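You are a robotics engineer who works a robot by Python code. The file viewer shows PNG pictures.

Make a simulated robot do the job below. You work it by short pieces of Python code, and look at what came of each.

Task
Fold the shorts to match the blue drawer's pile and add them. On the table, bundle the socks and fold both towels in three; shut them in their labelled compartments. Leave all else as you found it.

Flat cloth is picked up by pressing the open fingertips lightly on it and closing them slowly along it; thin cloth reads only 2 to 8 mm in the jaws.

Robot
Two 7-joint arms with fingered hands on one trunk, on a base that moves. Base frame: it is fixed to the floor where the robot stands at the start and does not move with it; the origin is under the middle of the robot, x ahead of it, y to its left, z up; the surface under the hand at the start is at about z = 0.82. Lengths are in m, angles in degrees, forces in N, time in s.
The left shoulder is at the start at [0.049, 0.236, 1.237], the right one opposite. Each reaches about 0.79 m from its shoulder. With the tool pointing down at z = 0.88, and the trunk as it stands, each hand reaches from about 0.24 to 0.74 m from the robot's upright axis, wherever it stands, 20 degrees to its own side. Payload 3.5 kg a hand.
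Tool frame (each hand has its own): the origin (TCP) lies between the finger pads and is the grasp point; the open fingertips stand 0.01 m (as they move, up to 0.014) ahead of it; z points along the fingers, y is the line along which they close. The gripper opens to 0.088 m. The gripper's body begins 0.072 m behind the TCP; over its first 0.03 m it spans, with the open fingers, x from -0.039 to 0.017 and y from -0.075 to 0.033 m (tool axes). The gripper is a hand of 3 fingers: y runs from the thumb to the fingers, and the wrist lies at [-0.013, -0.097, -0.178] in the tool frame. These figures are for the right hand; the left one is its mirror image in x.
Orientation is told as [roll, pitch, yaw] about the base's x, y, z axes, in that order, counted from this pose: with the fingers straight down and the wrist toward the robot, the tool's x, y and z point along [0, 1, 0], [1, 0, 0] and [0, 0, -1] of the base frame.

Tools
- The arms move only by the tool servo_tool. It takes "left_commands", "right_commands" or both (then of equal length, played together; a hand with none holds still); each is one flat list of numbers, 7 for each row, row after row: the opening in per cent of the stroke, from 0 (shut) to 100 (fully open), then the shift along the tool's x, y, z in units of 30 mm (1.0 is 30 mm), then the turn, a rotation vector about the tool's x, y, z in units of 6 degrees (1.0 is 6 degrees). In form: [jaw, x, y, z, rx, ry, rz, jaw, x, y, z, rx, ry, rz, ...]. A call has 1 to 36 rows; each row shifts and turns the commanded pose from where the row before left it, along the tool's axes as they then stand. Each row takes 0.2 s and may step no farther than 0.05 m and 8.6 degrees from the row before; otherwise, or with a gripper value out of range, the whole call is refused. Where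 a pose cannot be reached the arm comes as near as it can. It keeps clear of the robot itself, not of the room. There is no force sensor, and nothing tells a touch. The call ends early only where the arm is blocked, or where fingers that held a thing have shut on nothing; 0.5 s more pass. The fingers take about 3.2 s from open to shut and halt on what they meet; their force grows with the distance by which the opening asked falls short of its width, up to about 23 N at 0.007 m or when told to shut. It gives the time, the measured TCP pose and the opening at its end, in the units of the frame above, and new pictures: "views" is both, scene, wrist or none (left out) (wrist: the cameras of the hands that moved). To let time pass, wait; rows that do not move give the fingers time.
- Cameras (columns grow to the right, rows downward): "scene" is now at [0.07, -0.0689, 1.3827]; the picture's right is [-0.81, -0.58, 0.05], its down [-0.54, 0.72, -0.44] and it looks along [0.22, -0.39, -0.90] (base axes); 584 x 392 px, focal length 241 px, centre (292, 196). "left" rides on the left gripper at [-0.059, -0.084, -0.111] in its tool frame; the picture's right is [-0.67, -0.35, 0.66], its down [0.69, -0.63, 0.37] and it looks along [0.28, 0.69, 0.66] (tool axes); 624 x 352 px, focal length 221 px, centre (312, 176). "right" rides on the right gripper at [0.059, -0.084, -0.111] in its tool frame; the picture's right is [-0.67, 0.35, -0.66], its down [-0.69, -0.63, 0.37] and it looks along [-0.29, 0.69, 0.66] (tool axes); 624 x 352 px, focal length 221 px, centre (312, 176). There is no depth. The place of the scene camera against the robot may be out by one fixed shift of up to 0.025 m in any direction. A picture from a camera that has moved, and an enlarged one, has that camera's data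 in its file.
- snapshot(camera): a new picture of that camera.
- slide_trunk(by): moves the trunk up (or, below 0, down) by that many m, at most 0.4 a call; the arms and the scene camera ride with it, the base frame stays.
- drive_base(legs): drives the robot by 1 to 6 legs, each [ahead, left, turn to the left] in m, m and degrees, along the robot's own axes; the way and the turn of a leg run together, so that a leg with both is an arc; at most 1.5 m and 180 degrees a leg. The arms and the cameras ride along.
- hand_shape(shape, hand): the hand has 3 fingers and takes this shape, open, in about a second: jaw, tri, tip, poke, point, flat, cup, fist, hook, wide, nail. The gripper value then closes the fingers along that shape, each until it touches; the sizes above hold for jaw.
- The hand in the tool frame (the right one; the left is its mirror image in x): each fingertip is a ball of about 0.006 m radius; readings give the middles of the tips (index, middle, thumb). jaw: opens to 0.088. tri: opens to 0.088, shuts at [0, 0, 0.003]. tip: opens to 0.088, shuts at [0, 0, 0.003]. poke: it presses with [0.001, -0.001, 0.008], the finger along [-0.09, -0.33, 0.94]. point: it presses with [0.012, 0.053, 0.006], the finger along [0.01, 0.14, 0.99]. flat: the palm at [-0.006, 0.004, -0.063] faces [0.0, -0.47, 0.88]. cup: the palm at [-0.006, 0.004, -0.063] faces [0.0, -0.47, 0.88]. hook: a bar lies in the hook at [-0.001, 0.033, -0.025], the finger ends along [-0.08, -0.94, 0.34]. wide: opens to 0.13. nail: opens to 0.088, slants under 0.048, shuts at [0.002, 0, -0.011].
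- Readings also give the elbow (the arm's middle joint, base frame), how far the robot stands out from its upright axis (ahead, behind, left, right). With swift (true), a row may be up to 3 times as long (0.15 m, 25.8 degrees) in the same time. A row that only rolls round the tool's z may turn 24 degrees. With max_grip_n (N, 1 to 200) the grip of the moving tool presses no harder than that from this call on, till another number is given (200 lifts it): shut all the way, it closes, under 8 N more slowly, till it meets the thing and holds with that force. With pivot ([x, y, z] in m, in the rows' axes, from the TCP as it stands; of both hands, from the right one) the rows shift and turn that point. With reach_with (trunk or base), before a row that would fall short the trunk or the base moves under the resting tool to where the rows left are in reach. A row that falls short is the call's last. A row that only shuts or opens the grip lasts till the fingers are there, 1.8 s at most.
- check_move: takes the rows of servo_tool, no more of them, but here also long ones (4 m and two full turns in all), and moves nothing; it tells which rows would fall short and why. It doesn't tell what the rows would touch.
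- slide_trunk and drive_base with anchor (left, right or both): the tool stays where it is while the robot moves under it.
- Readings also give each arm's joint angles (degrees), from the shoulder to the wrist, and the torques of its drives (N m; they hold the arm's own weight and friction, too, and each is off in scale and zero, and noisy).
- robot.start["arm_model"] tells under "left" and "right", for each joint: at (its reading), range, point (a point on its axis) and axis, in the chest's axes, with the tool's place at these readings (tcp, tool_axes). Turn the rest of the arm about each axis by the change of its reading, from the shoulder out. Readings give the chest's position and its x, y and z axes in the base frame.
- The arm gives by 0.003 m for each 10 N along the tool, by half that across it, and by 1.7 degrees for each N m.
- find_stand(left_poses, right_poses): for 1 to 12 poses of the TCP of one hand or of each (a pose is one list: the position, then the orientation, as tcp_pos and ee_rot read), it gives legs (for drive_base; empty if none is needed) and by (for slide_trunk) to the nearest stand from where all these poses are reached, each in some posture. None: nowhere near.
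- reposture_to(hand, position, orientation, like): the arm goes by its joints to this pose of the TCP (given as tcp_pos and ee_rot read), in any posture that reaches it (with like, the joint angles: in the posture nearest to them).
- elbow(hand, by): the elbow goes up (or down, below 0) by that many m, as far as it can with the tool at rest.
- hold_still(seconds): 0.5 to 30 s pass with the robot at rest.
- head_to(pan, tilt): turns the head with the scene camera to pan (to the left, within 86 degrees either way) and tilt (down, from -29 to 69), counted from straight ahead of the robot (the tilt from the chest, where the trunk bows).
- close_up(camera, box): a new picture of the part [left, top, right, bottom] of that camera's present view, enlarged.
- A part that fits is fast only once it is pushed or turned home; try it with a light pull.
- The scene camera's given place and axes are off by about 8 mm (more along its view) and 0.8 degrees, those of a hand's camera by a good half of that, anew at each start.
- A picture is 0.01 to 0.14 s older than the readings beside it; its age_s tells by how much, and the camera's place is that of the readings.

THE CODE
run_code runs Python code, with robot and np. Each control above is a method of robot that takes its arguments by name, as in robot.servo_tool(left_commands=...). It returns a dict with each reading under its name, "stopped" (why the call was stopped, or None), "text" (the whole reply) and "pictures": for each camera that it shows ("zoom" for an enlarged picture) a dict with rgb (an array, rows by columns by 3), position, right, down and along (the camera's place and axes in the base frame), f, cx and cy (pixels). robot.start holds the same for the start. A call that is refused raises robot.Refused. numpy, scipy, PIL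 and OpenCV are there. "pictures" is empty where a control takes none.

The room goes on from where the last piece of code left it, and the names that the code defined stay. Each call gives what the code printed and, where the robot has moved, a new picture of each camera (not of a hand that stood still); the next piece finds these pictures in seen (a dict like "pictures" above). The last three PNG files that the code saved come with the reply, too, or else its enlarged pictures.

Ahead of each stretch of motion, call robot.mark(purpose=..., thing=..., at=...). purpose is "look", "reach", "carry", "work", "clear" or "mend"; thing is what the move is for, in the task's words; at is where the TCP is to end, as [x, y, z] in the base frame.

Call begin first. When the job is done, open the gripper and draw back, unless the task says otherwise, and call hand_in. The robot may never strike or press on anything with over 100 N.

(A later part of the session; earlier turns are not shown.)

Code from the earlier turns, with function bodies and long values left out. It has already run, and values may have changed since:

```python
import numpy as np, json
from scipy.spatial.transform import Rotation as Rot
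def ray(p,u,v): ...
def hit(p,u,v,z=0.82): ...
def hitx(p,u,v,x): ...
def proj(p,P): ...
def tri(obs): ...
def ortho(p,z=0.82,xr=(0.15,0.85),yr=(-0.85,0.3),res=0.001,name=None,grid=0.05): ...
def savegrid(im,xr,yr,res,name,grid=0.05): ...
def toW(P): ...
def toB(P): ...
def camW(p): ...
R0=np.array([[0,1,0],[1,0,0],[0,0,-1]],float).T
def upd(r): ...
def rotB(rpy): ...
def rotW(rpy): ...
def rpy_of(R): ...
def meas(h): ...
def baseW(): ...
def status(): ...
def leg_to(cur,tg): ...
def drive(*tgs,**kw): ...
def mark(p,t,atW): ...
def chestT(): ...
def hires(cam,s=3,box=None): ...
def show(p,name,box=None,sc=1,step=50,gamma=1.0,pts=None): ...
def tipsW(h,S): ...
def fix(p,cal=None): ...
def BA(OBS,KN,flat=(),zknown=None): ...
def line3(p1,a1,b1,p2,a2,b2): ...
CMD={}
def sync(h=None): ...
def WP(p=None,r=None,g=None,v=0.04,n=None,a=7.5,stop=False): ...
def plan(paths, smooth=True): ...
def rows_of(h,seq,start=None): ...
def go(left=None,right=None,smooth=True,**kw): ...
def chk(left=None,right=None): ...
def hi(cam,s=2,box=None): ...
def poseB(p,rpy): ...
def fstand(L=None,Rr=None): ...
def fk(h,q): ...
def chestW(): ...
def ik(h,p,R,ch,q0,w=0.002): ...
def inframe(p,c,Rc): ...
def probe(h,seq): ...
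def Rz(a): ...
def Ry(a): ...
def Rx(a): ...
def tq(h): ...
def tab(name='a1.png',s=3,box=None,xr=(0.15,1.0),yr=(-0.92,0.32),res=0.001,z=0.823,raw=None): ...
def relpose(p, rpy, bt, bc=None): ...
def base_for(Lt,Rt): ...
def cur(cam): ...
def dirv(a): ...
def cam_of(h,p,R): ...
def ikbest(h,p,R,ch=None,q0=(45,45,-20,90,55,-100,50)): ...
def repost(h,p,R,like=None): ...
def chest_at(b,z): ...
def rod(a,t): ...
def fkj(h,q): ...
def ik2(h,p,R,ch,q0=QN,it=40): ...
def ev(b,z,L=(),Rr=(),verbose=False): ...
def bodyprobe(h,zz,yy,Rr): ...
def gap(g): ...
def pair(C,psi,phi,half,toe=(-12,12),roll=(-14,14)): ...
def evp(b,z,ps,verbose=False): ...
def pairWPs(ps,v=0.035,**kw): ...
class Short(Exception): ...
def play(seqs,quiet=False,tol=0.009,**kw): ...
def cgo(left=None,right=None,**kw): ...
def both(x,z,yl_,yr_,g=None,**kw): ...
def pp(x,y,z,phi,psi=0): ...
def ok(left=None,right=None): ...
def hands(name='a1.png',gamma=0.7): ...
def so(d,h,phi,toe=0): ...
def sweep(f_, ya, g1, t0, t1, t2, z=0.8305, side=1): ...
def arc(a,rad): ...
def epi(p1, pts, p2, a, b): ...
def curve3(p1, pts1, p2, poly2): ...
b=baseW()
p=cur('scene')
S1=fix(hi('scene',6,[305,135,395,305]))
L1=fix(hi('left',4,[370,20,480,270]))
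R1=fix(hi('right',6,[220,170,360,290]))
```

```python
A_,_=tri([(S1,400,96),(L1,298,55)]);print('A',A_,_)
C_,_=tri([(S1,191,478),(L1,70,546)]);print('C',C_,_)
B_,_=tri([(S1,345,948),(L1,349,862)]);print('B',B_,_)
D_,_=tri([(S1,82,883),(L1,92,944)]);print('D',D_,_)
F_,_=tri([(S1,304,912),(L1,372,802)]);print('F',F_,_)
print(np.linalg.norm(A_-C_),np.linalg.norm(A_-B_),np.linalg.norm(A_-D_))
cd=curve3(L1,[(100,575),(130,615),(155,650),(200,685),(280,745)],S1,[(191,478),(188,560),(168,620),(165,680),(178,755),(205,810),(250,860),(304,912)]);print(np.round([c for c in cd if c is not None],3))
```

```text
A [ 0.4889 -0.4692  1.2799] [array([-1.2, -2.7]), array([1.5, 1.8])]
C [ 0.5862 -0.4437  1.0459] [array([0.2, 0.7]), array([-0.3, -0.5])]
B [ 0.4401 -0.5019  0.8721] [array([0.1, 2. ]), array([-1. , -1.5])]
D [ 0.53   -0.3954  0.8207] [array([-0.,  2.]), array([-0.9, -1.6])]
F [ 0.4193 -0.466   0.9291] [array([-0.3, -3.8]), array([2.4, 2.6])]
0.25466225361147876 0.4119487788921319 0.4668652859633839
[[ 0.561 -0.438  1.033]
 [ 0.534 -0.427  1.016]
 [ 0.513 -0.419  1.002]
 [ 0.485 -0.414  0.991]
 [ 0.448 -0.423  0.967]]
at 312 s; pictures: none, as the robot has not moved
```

```python
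_plan0=plan
def plan(paths,smooth=True):
    assert len({len(v) for v in paths.values()})==1,'unequal waypoint counts'
    return _plan0(paths,smooth)
b=baseW()
for r in [(25,-35,70),(25,-35,80),(20,-35,85)]:
    print(r,ev(b,1.223,(),[(np.array((0.41,-0.37,1.33)),r)],True))
for r in [(-55,0,-30),(-55,-15,-25),(-55,-15,-10),(-70,-15,-20)]:
    print(r,ev(b,1.223,[(np.array((0.41,-0.285,1.10)),r)],(),True))
```

```text
right [  86.   31.   15.   42.  138. -134.   17.] 20.3 elbow [ 0.1947 -0.521   1.247 ]
(25, -35, 70) 20.296076812714254
right [  99.   30.   37.   16.  127. -155.   15.] -6.6 elbow [ 0.189  -0.505   1.3126]
(25, -35, 80) -6.551848023259348
right [ 103.   31.   50.    9.  112. -156.    8.] -8.3 elbow [ 0.1834 -0.5095  1.3311]
(20, -35, 85) -8.254463084416884
left [ 66.   6.  -9.  56.  97. -87.  40.] 28.8 elbow [ 0.1445 -0.0121  1.1052]
(-55, 0, -30) 28.77200293103263
left [ 56.   6. -11.  70.  90. -72.  30.] 29.1 elbow [0.1192 0.0018 1.0597]
(-55, -15, -25) 29.081177000207635
left [ 51.   8. -18.  84.  68. -61.  51.] 31.4 elbow [0.1005 0.0178 1.0349]
(-55, -15, -10) 31.4305466934836
left [ 53.   4.  -8.  67.  98. -66.  25.] 26.7 elbow [ 0.1059 -0.0042  1.0418]
(-70, -15, -20) 26.71395223690202
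at 312 s; pictures: none, as the robot has not moved
```

```python
print(ev(b,1.223,(),[(np.array((0.38,-0.35,1.33)),(20,-35,70))],True))
mark('work','purple towel',(0.38,-0.35,1.33))
cgo(right=[WP((0.44,-0.42,1.32),(22,-35,30),v=0.025,a=6),WP((0.38,-0.35,1.33),(20,-35,70),v=0.02,a=5)],
    left=[None,WP((0.385,-0.13,1.13),(-55,-15,-25),50,v=0.03,a=5)])
upd(robot.hold_still(seconds=1.5))
S1=fix(hi('scene',4,[230,90,400,340])); show(S1,'a1.png',None,1,gamma=0.6)
L1=fix(hi('left',2)); show(L1,'a2.png',None,1,gamma=0.7)
```

```text
right [  76.   33.    7.   65.  137. -120.   19.] 26.6 elbow [ 0.1878 -0.5421  1.203 ]
26.646360078165884
left n 14 at [ 0.3845 -0.1312  1.1301] [-54.9 -15.1 -25. ] err [-0.5 -1.2  0.1] grip 0.0435 elbow [0.0915 0.179  1.115 ] q [53.3, 45.2, -29.4, 85.9, 125.6, -59.1, 24.8]
right n 14 at [ 0.3816 -0.3505  1.3311] [ 20.2 -34.9  69.8] err [ 1.6 -0.5  1.1] grip 0.0006 elbow [ 0.1887 -0.5568  1.204 ] q [76.0, 34.6, 3.6, 67.1, 138.5, -115.5, 17.9]
at 319 s; pictures: scene, right, left, a1.png, a2.png
```

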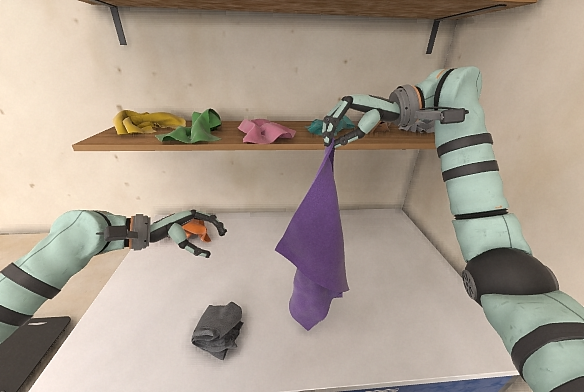

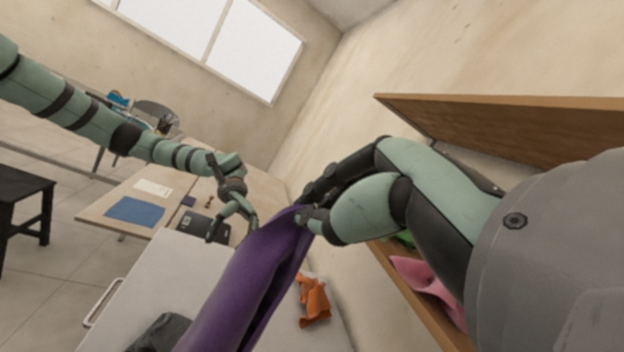

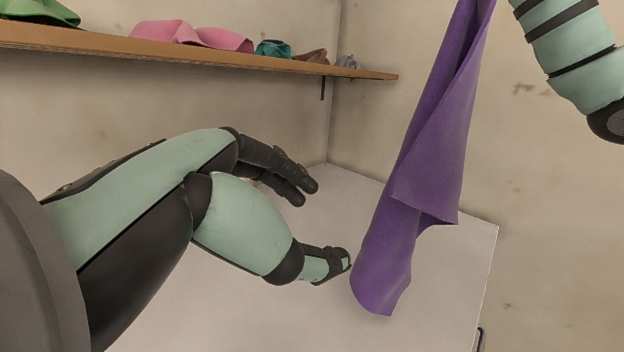

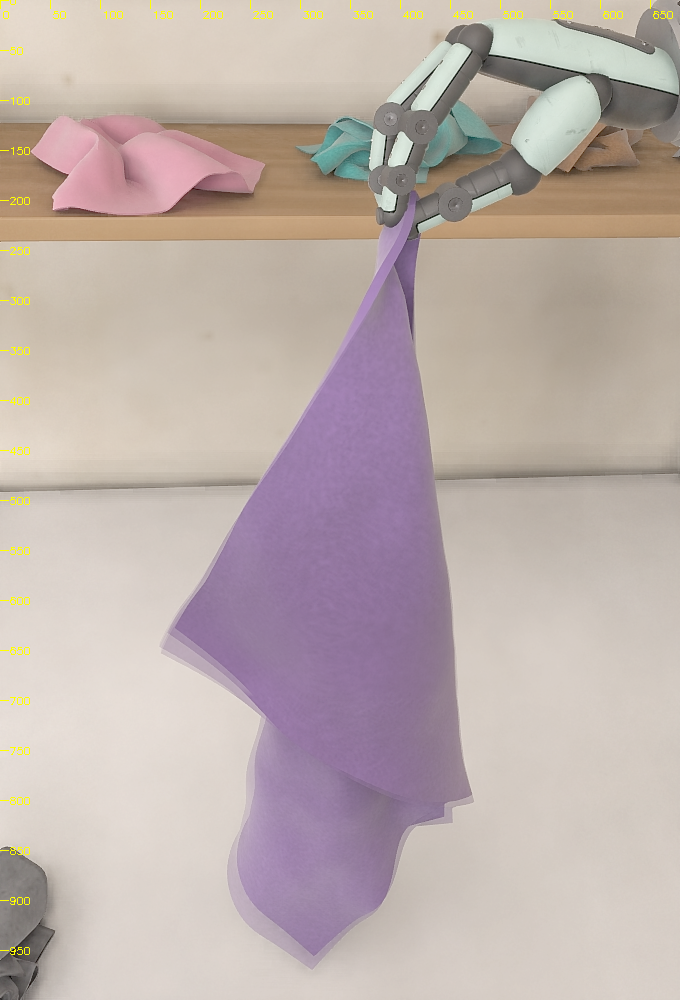

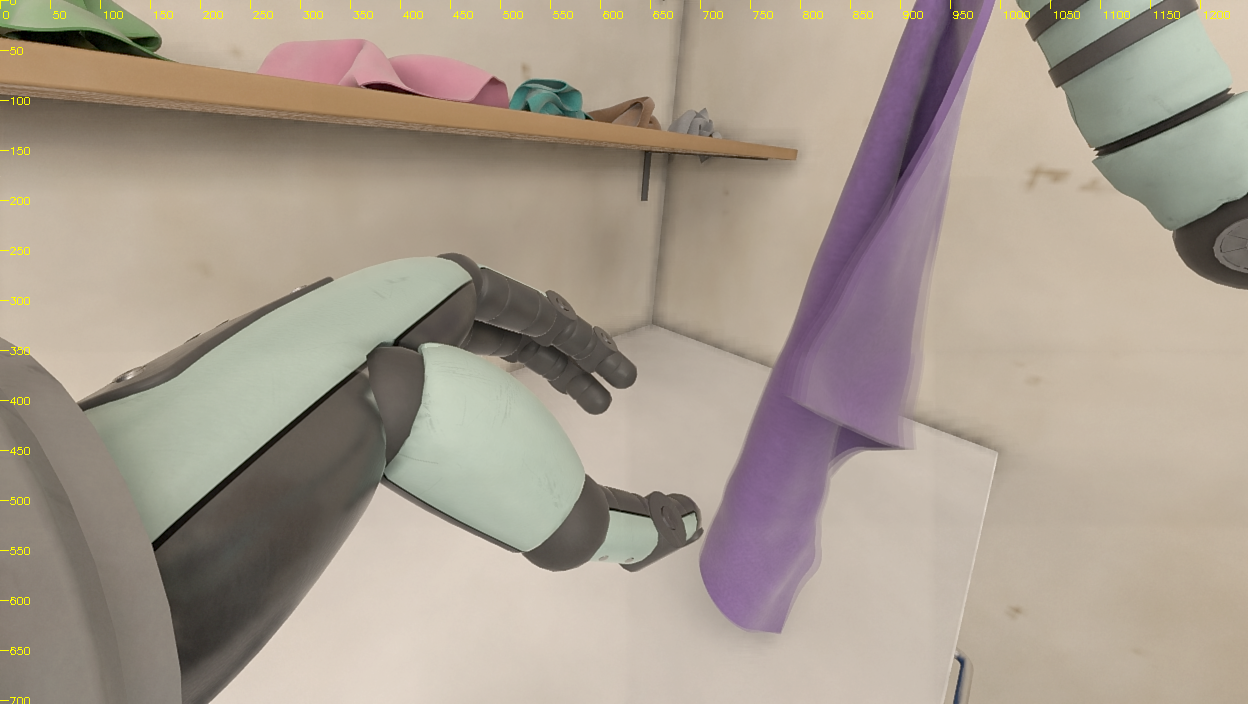

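```python
S1=fix(hi('scene',6,[262,215,327,280])); show(S1,'a1.png',None,2,gamma=0.6)
L1=fix(hi('left',6,[370,110,470,240])); show(L1,'a2.png',None,1,gamma=0.6)
status()
```

```text
t 316.9 stopped None baseW [-0.1622 -0.234   3.1   ] chestW [-0.1673 -0.2379  1.2233] trunk [-0.298, 0.156] out [0.61, 0.26, 0.48, 0.4]
left [ 0.3844 -0.131   1.1302] [-54.9 -15.2 -24.9] grip 0.0433 elbow [0.0905 0.1787 1.115 ] q [53.2, 45.2, -29.3, 85.9, 125.5, -59.0, 24.8]
right [ 0.3815 -0.3507  1.3312] [ 20.3 -34.9  69.7] grip 0.0006 elbow [ 0.1887 -0.5568  1.204 ] q [76.0, 34.6, 3.6, 67.1, 138.4, -115.5, 17.9]
at 323 s; pictures: a1.png, a2.png
```

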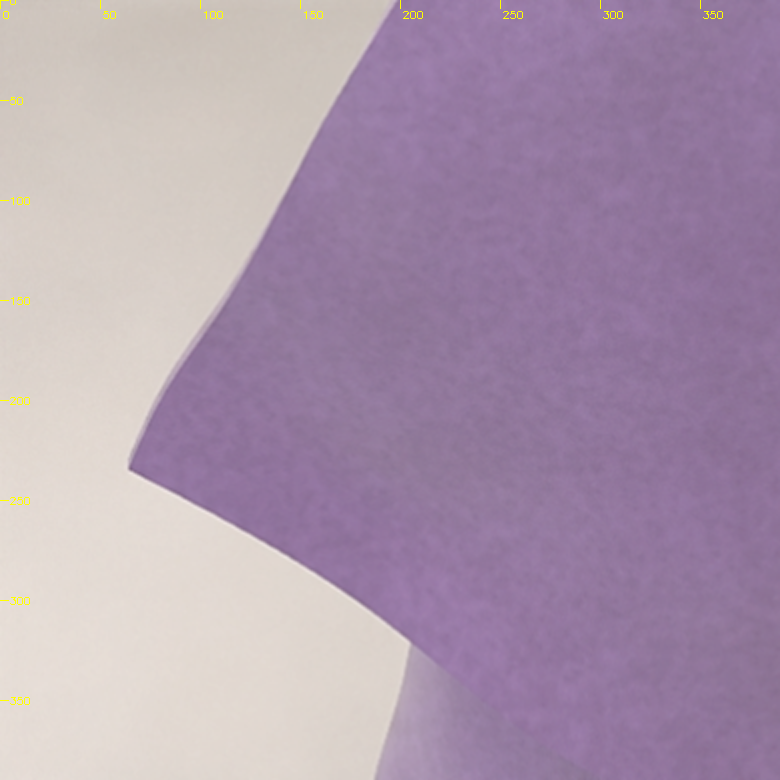

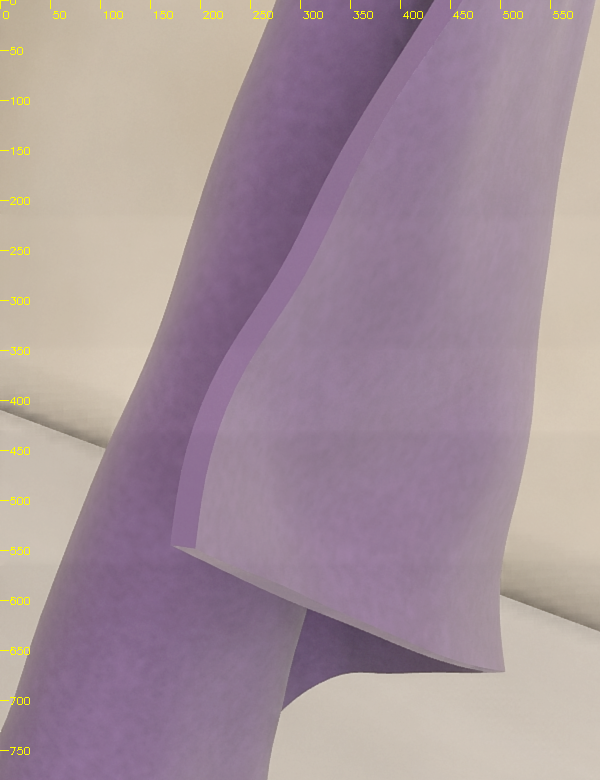

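```python
C_,_=tri([(S1,65,234),(L1,184,546)]);print('C',C_,_)
ac=curve3(S1,[(85,190),(113,150),(160,65),(195,5)],L1,[(184,546),(190,480),(212,390),(250,330),(300,250),(350,150),(435,5)]);print(np.round([c for c in ac if c is not None],3))
cd=curve3(S1,[(100,252),(150,280),(205,320)],L1,[(184,546),(300,605),(400,643),(503,670)]);print(np.round([c for c in cd if c is not None],3))
e1=ac[1]-C_; e1/=np.linalg.norm(e1); e2=cd[1]-C_; e2/=np.linalg.norm(e2); n_=np.cross(e1,e2); print(e1,e2,np.degrees(np.arccos(e1@e2)),n_/np.linalg.norm(n_))
```

```text
C [ 0.3704 -0.249   1.1028] [array([-0. , -0.5]), array([0.5, 1.1])]
[[ 0.375 -0.256  1.118]
 [ 0.375 -0.266  1.135]
 [ 0.368 -0.28   1.174]]
[[ 0.368 -0.261  1.096]
 [ 0.363 -0.278  1.086]
 [ 0.354 -0.296  1.076]]
[ 0.1169 -0.4554  0.8826] [-0.2086 -0.8481 -0.4871] 93.90081461831839 [ 0.9726 -0.1274 -0.1946]
at 323 s; pictures: none, as the robot has not moved
```

```python
Gp=C_+0.017*e1+0.018*e2; rr=(-60,-3,-10); Rg=rotW(rr); print(Gp,Rg[:,2],ev(b,1.223,[(Gp,rr)],(),True))
mark('reach','purple towel',Gp)
cgo(left=[WP(Gp-0.055*Rg[:,2],rr,48,v=0.035),WP(Gp-0.002*Rg[:,2],rr,40,v=0.02,stop=True)])
L1=fix(hi('left',3,[220,100,440,330])); show(L1,'a2.png',None,1,gamma=0.7)
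S1=fix(hi('scene',6,[235,200,327,280])); show(S1,'a1.png',None,1.5,gamma=0.6)
```

```text
left [ 48.  12. -18.  93.  74. -73.  70.] 34.7 elbow [0.0939 0.0372 1.0291]
[ 0.3687 -0.272   1.1091] [-0.1246 -0.8574 -0.4993] 34.705514590688274
left n 6 at [ 0.3686 -0.2715  1.1103] [-60.1  -3.2  -9.9] err [-0.4 -1.2  0.2] grip 0.0349 elbow [0.1271 0.1328 1.128 ] q [62.4, 38.2, -49.1, 97.4, 77.5, -40.5, 81.6]
at 325 s; pictures: scene, left, a2.png, a1.png
```

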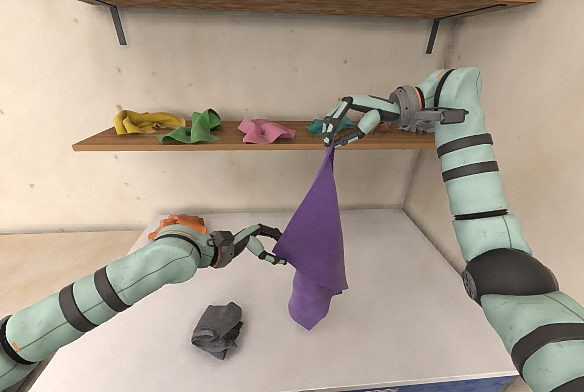

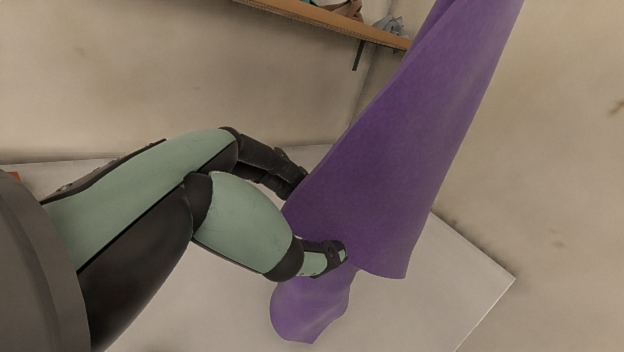

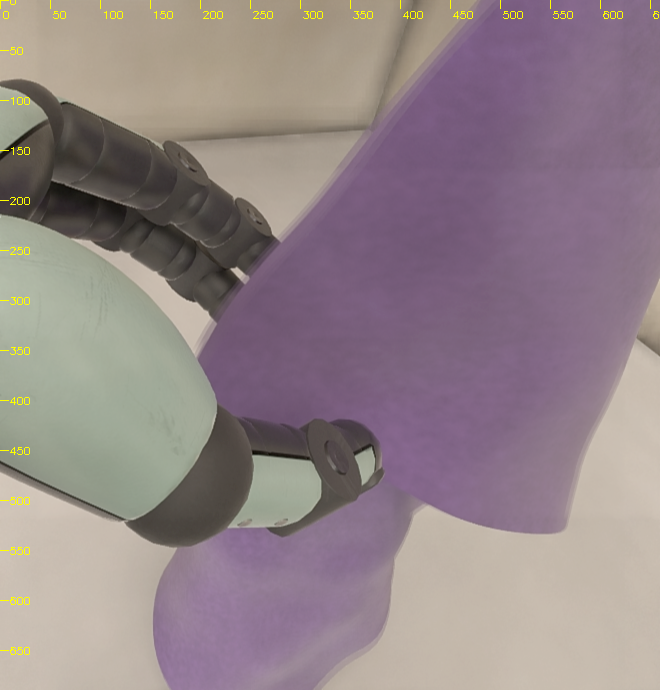

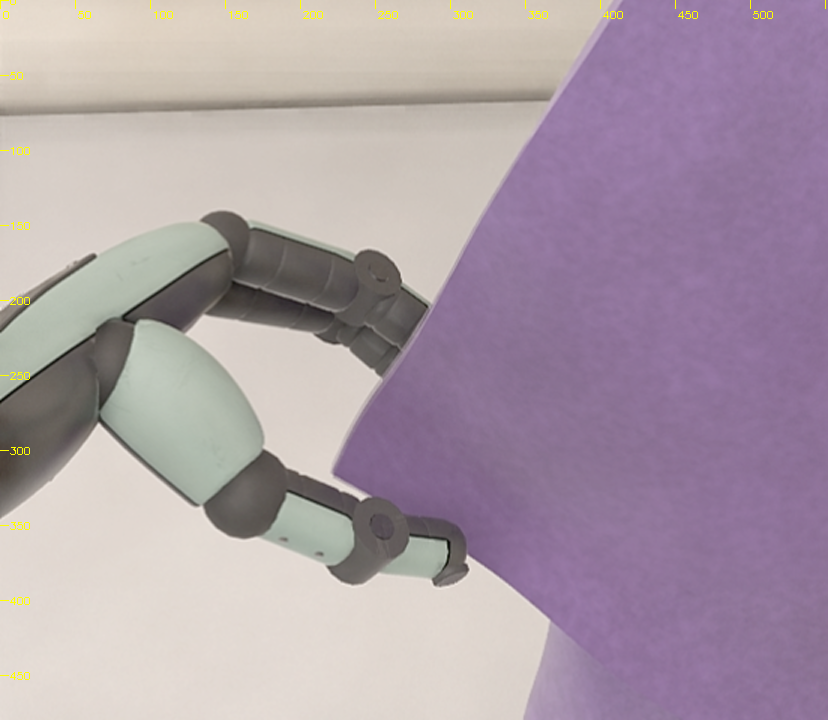

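```python
go(left=[WP(Gp+np.array([0,0,0.001]),None,0,n=7),WP(n=2)])
S1=fix(hi('scene',6,[235,200,327,280])); show(S1,'a1.png',None,1.5,gamma=0.6)
def two(x,yc,z,half,roll,pitch,toe):
    return (np.array([x,yc+half,z]),Ry(pitch)@Rz(-toe)@Rx(-roll)@R0),(np.array([x,yc-half,z]),Ry(pitch)@Rz(toe)@Rx(roll)@R0)
for bb,cz in [((-0.162,-0.234,3.1),1.223),((-0.17,-0.31,0),1.223),((-0.17,-0.31,0),1.15)]:
  print(bb,cz)
  for x,z,ro,pi,to in [(0.5,1.27,35,-30,10),(0.42,1.1,35,-25,10),(0.21,0.96,35,-10,10),(0.21,0.96,45,0,10),(0.28,0.92,45,15,10),(0.34,0.84,45,25,10),(0.34,0.84,45,40,10),(0.34,0.84,30,25,10),(0.5,0.83,10,-5,10)]:
    l,r=two(x,-0.34,z,0.113,ro,pi,to); print('  ',x,z,ro,pi,round(ev(np.array(bb),cz,[l],()),1),round(ev(np.array(bb),cz,(),[r]),1))
```

```text
left n 9 at [ 0.3688 -0.2727  1.1105] [-60.1  -3.2 -10. ] err [ 0.1 -0.7  0.4] grip 0.0042 elbow [0.1277 0.1309 1.128 ] q [62.5, 38.0, -49.1, 97.2, 77.4, -40.5, 81.6]
(-0.162, -0.234, 3.1) 1.223
   0.5 1.27 35 -30 39.5 54.0
   0.42 1.1 35 -25 39.8 53.8
   0.21 0.96 35 -10 26.0 23.0
   0.21 0.96 45 0 30.2 30.3
   0.28 0.92 45 15 40.2 53.3
   0.34 0.84 45 25 29.9 45.6
   0.34 0.84 45 40 25.8 32.0
   0.34 0.84 30 25 29.9 51.7
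   0.5 0.83 10 -5 -25.7 26.9
(-0.17, -0.31, 0) 1.223
   0.5 1.27 35 -30 49.9 51.6
   0.42 1.1 35 -25 50.9 55.1
   0.21 0.96 35 -10 21.3 21.8
   0.21 0.96 45 0 26.9 28.3
   0.28 0.92 45 15 51.6 52.9
   0.34 0.84 45 25 39.7 44.5
   0.34 0.84 45 40 31.7 30.0
   0.34 0.84 30 25 41.1 46.8
   0.5 0.83 10 -5 8.3 14.9
(-0.17, -0.31, 0) 1.15
   0.5 1.27 35 -30 53.2 52.9
   0.42 1.1 35 -25 47.3 47.7
   0.21 0.96 35 -10 -15.1 -9.9
   0.21 0.96 45 0 14.6 16.4
   0.28 0.92 45 15 38.1 39.5
   0.34 0.84 45 25 49.8 55.8
   0.34 0.84 45 40 49.8 53.8
   0.34 0.84 30 25 51.1 58.2
   0.5 0.83 10 -5 41.0 44.1
at 329 s; pictures: scene, left, a1.png
```

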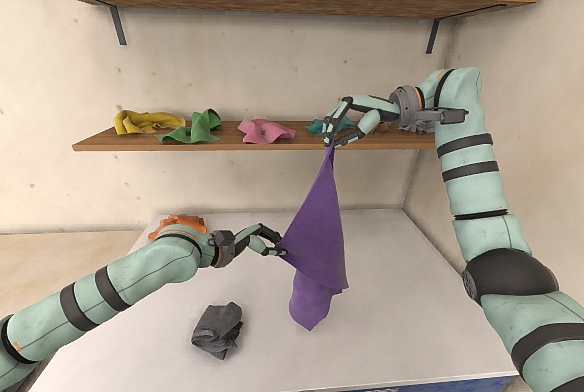

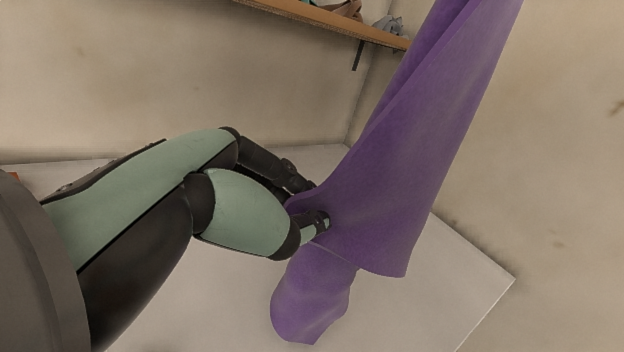

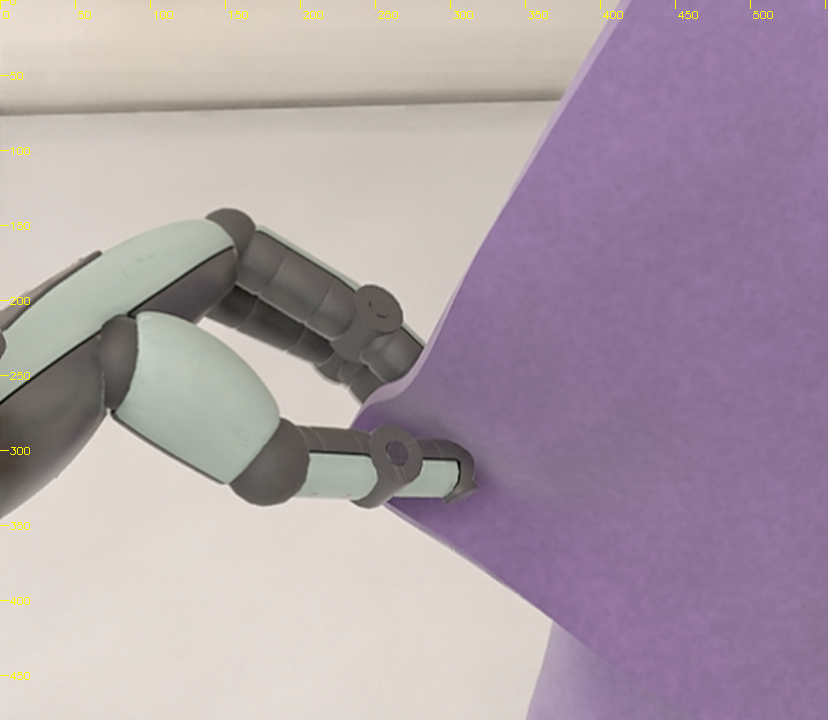

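```python
def spread(Lp,Rp,Lf,Rf,k=4,d=0.228):
    c0=(Lp[0]+Rp[0])/2; c1=(Lf[0]+Rf[0])/2; u0=Lp[0]-Rp[0]; u0/=np.linalg.norm(u0); u1=Lf[0]-Rf[0]; d1=np.linalg.norm(u1); u1/=d1; out=[]
    for i in range(1,k+1):
        s=i/k; om=np.arccos(u0@u1); u=(np.sin((1-s)*om)*u0+np.sin(s*om)*u1)/np.sin(om); c=c0+(c1-c0)*s; c[2]=c0[2]+(c1[2]-c0[2])*min(1,s*1.6)
        dd=d if i<k else d1
        sl=lambda Ra,Rb: Ra@Rot.from_rotvec(Rot.from_matrix(Ra.T@Rb).as_rotvec()*s).as_matrix()
        out.append(((c+u*dd/2,sl(Lp[1],Lf[1])),(c-u*dd/2,sl(Rp[1],Rf[1]))))
    return out
fin=two(0.495,-0.335,1.275,0.115,25,-30,10)
ps=spread(CMD['left'],CMD['right'],*fin,d=0.222)
for p in ps: print(p[0][0],p[1][0])
mark('work','purple towel',fin[1][0])
cgo(**pairWPs(ps,v=0.03,a=6))
upd(robot.hold_still(seconds=1.0))
S1=fix(hi('scene',3,[220,110,420,330])); show(S1,'a1.png',None,1.4,gamma=0.6)
```

```text
[ 0.4    -0.25    1.1536] [ 0.4091 -0.384   1.3304]
[ 0.4314 -0.2323  1.2   ] [ 0.438  -0.4136  1.328 ]
[ 0.4631 -0.2232  1.2414] [ 0.4666 -0.4348  1.3086]
[ 0.495 -0.22   1.275] [ 0.495 -0.45   1.275]
left n 12 at [ 0.4941 -0.2204  1.2754] [-19.4 -29.7 -11.2] err [-0.9 -0.4  0.4] grip 0.0002 elbow [0.1662 0.0855 1.27  ] q [91.4, 37.5, -52.1, 77.0, 69.6, -58.4, 68.3]
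right n 12 at [ 0.4953 -0.4519  1.2755] [ 19.3 -29.1  11.3] err [ 0.3 -1.9  0.5] grip 0.0 elbow [ 0.1628 -0.5983  1.156 ] q [63.7, 39.4, 2.5, 84.3, 78.7, -89.9, 40.0]
at 334 s; pictures: scene, right, left, a1.png
```

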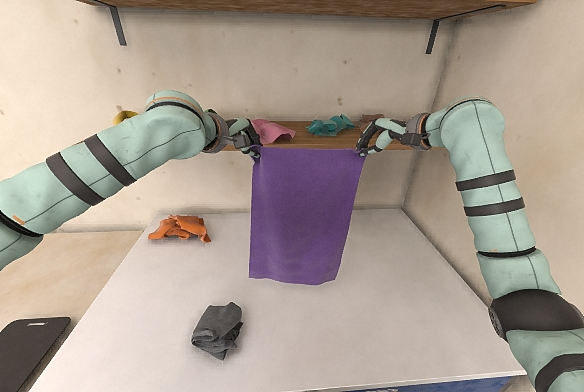

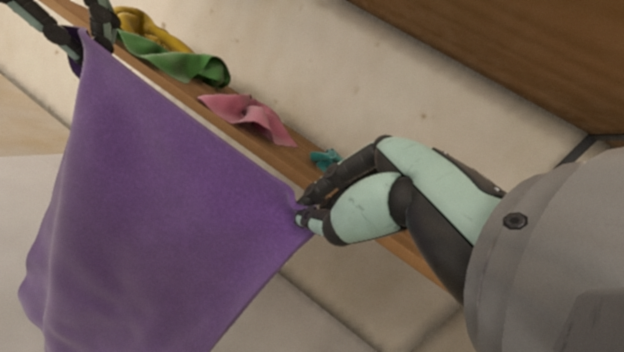

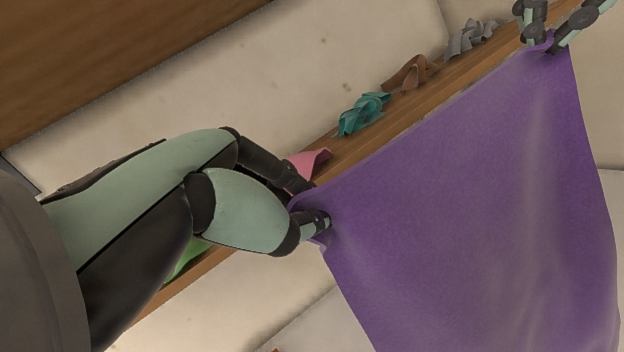

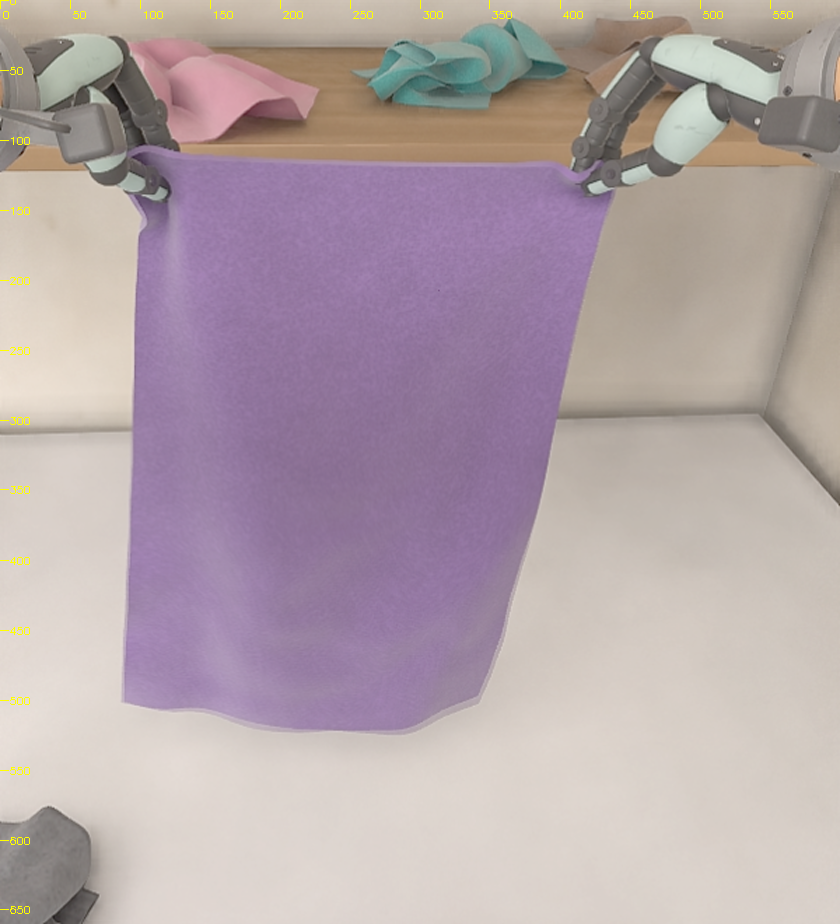

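```python
yc=-0.335; hf=0.1135
ps=[two(0.55,yc,1.262,hf,25,-32,10),two(0.495,yc,1.215,hf,25,-30,10),two(0.40,yc,1.125,hf,28,-24,10),two(0.30,yc,1.025,hf,32,-15,10)]
mark('work','purple towel',ps[-1][1][0])
cgo(**pairWPs(ps,v=0.028,a=6))
upd(robot.head_to(pan=-10,tilt=48))
S1=fix(hi('scene',3,[170,80,430,330])); show(S1,'a1.png',None,1.3,gamma=0.7)
ortho(S1,0.823,(0.15,0.7),(-0.6,-0.05),0.0007,'a2.png');
```

```text
left n 17 at [ 0.2997 -0.2221  1.0246] [-29.5 -14.9 -10.2] err [-0.3 -0.6 -0.4] grip 0.0002 elbow [0.0935 0.1681 1.105 ] q [54.3, 44.3, -56.1, 121.2, 44.9, -65.5, 100.2]
right n 17 at [ 0.2994 -0.4496  1.026 ] [ 29.2 -14.4  10.3] err [-0.6 -1.1  1. ] grip 0.0 elbow [-0.0374 -0.6434  0.982 ] q [11.7, 34.5, 8.3, 124.7, 81.9, -85.9, 47.1]
at 340 s; pictures: scene, right, left, a1.png, a2.png
```

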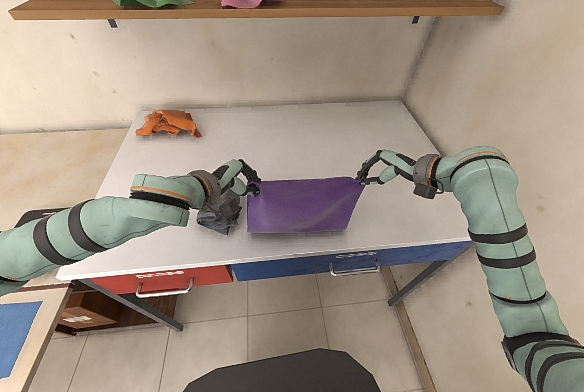

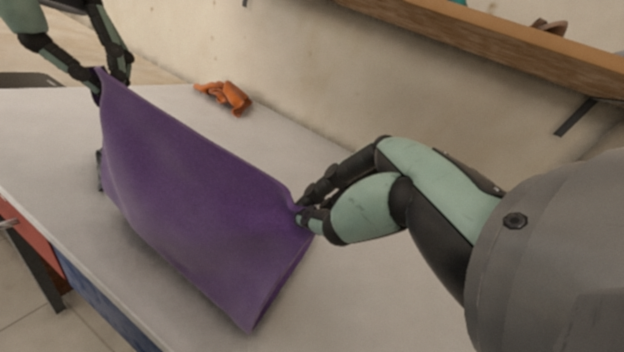

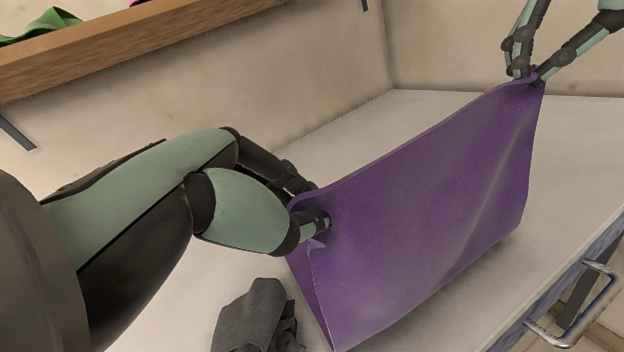

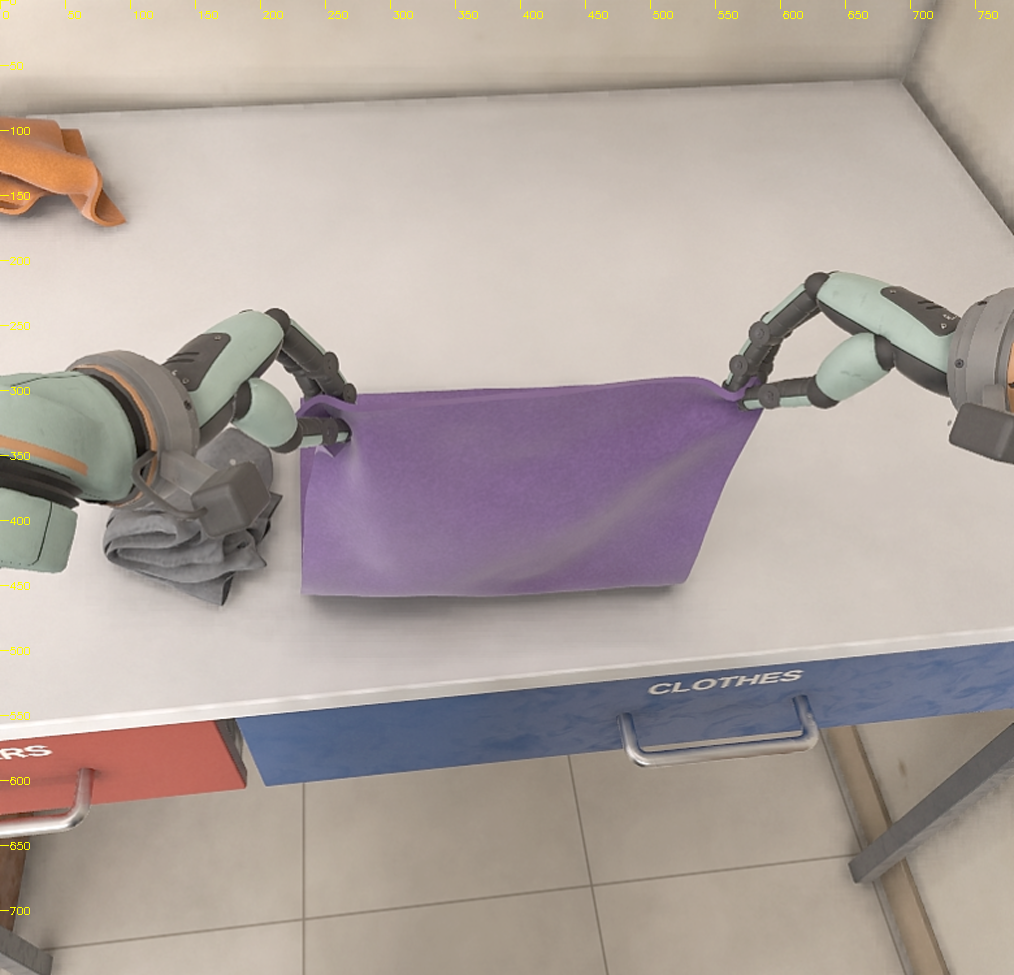

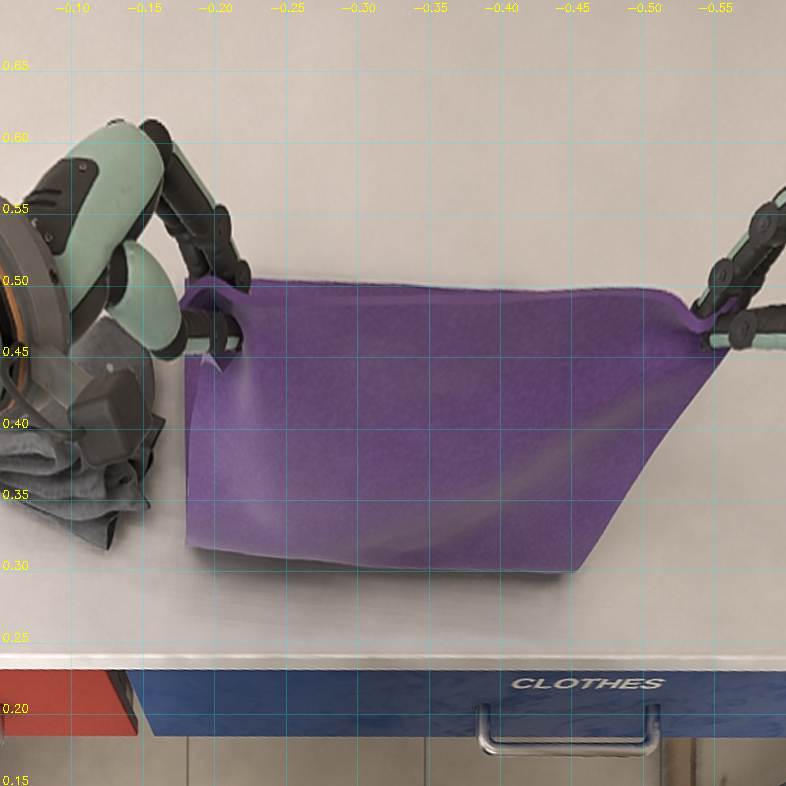

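```python
S1=fix(hi('scene',6,[235,165,375,240])); show(S1,'a1.png',None,1.4,gamma=0.6)
L1=fix(hi('left',3,[260,40,570,352])); show(L1,'a2.png',None,1,gamma=0.6)
R1=fix(hi('right',3,[70,40,380,352])); show(R1,'a3.png',None,1,gamma=0.6)
```

```text
at 340 s; pictures: a1.png, a2.png, a3.png
```

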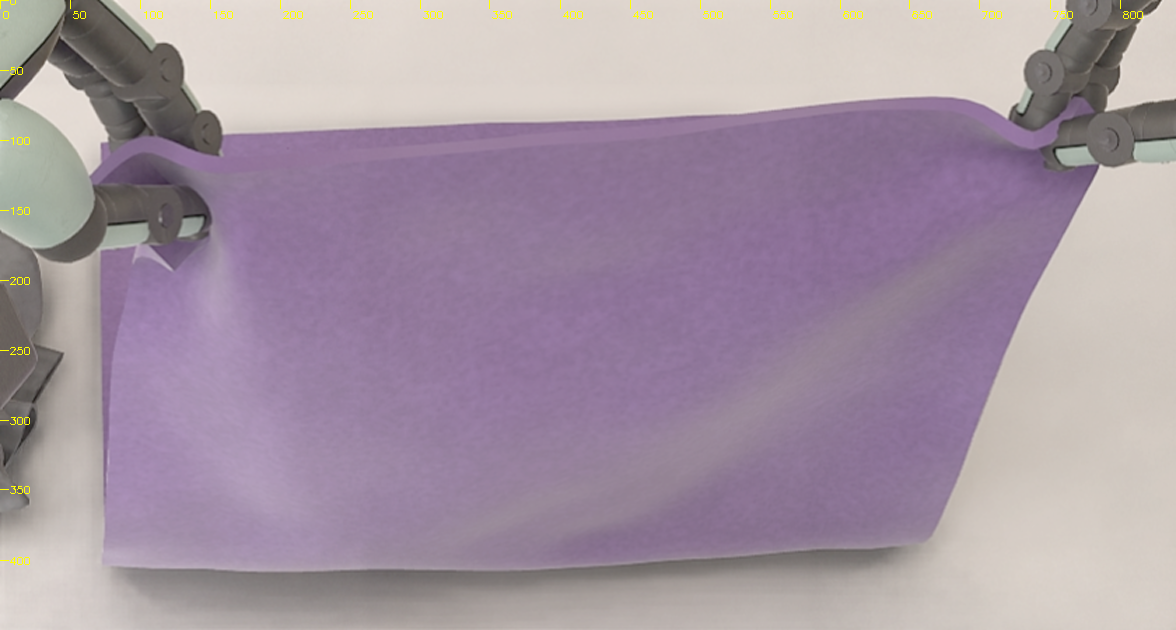

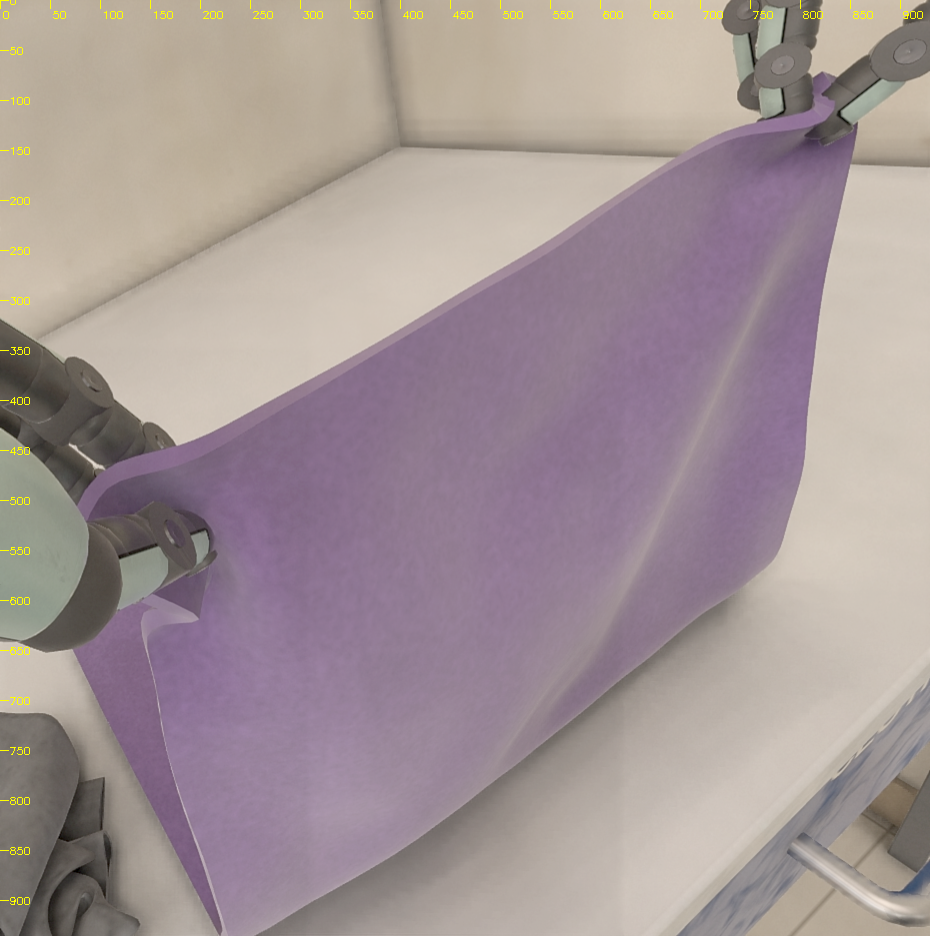

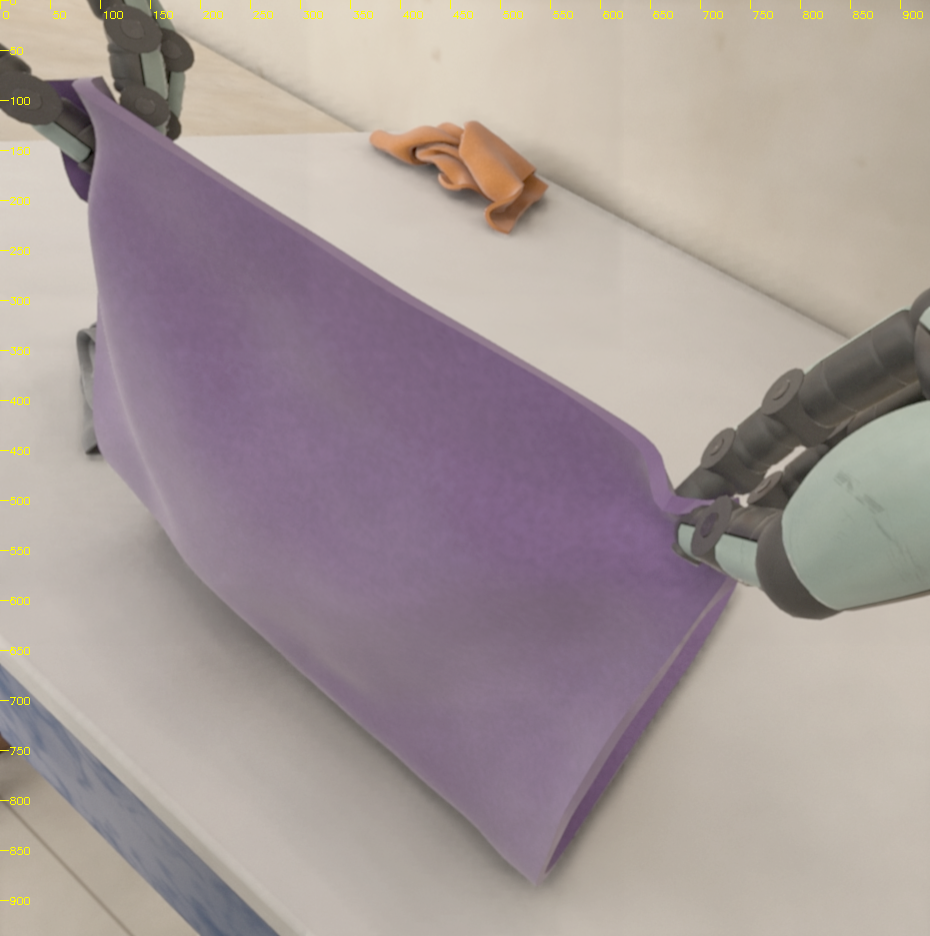

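```python
print('far edge',[hit(S1,*q,0.825) for q in [(72,102),(160,96),(350,89),(520,82)]])
print('left edge',[hit(S1,*q,0.824) for q in [(72,200),(74,330)]],[hit(L1,*q,0.824) for q in [(75,655),(150,795)]])
print('right edge',[hit(R1,*q,0.824) for q in [(730,597),(640,740),(575,835)]])
print('top edge',curve3(S1,[(160,117),(300,108),(450,96),(600,78),(670,73)],R1,[(90,85),(200,165),(400,292),(560,385),(645,437),(665,490)]))
print('right corner',tri([(S1,770,72),(L1,822,76)]))
print('left edge hang',curve3(S1,[(95,190),(82,250),(76,330)],L1,[(145,620),(150,690),(170,780),(220,930)]))
print('right edge hang',curve3(S1,[(783,120),(735,220),(700,300),(668,378)],R1,[(735,575),(680,635),(620,720),(565,815),(540,880)]))
```

```text
far edge [array([ 0.504 , -0.1792,  0.825 ]), array([ 0.5038, -0.2263,  0.825 ]), array([ 0.4989, -0.329 ,  0.825 ]), array([ 0.4951, -0.4224,  0.825 ])]
left edge [array([ 0.4376, -0.1791,  0.824 ]), array([ 0.3587, -0.18  ,  0.824 ])] [array([ 0.4832, -0.1777,  0.824 ]), array([ 0.3842, -0.1795,  0.824 ])]
right edge [array([ 0.4811, -0.4398,  0.824 ]), array([ 0.3705, -0.4447,  0.824 ]), array([ 0.3196, -0.4451,  0.824 ])]
top edge [None, array([ 0.2968, -0.2823,  1.0406]), array([ 0.3006, -0.3347,  1.0368]), array([ 0.308 , -0.3901,  1.0322]), array([ 0.3072, -0.4152,  1.0331])]
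right corner (array([ 0.3004, -0.449 ,  1.0365]), [array([0.3, 1.5]), array([-1.8, -1.2])])
left edge hang [array([ 0.3163, -0.207 ,  0.9808]), array([ 0.3185, -0.1975,  0.941 ]), array([ 0.3193, -0.1881,  0.8832])]
right edge hang [array([ 0.2966, -0.4582,  1.0151]), array([ 0.2901, -0.4505,  0.9646]), array([ 0.2875, -0.447 ,  0.9139]), array([ 0.2887, -0.4466,  0.8502])]
at 340 s; pictures: none, as the robot has not moved
```

```python
yc=-0.319; hf=0.1135
ps=[two(0.262,-0.325,0.968,hf,32,-5,10),two(0.268,yc,0.922,hf,32,8,10),two(0.308,yc,0.878,hf,31,20,10),two(0.338,yc,0.845,hf,30,28,10)]
for p in ps: print(round(ev(baseW(),1.223,[p[0]],()),1),round(ev(baseW(),1.223,(),[p[1]]),1))
mark('work','purple towel',ps[-1][1][0])
cgo(**pairWPs(ps,v=0.022,a=5))
S1=fix(hi('scene',4,[190,130,430,290])); show(S1,'a1.png',None,1.2,gamma=0.7)
ortho(S1,0.828,(0.15,0.6),(-0.55,-0.08),0.0006,'a2.png');
```

```text
35.1 30.3
43.6 40.7
38.4 61.2
31.9 51.7
left n 13 at [ 0.3385 -0.2062  0.8449] [-35.1  27.5 -10.9] err [ 0.5 -0.7 -0.1] grip 0.0002 elbow [0.1257 0.093  1.089 ] q [59.7, 29.5, -66.6, 69.1, 98.4, -59.1, 62.9]
right n 13 at [ 0.3369 -0.4338  0.8463] [35.5 27.8 11.4] err [-1.1 -1.3  1.3] grip 0.0 elbow [ 0.053  -0.6028  1.003 ] q [29.8, 31.3, -11.4, 76.7, 92.1, -98.2, 52.0]
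at 343 s; pictures: scene, right, left, a1.png, a2.png
```

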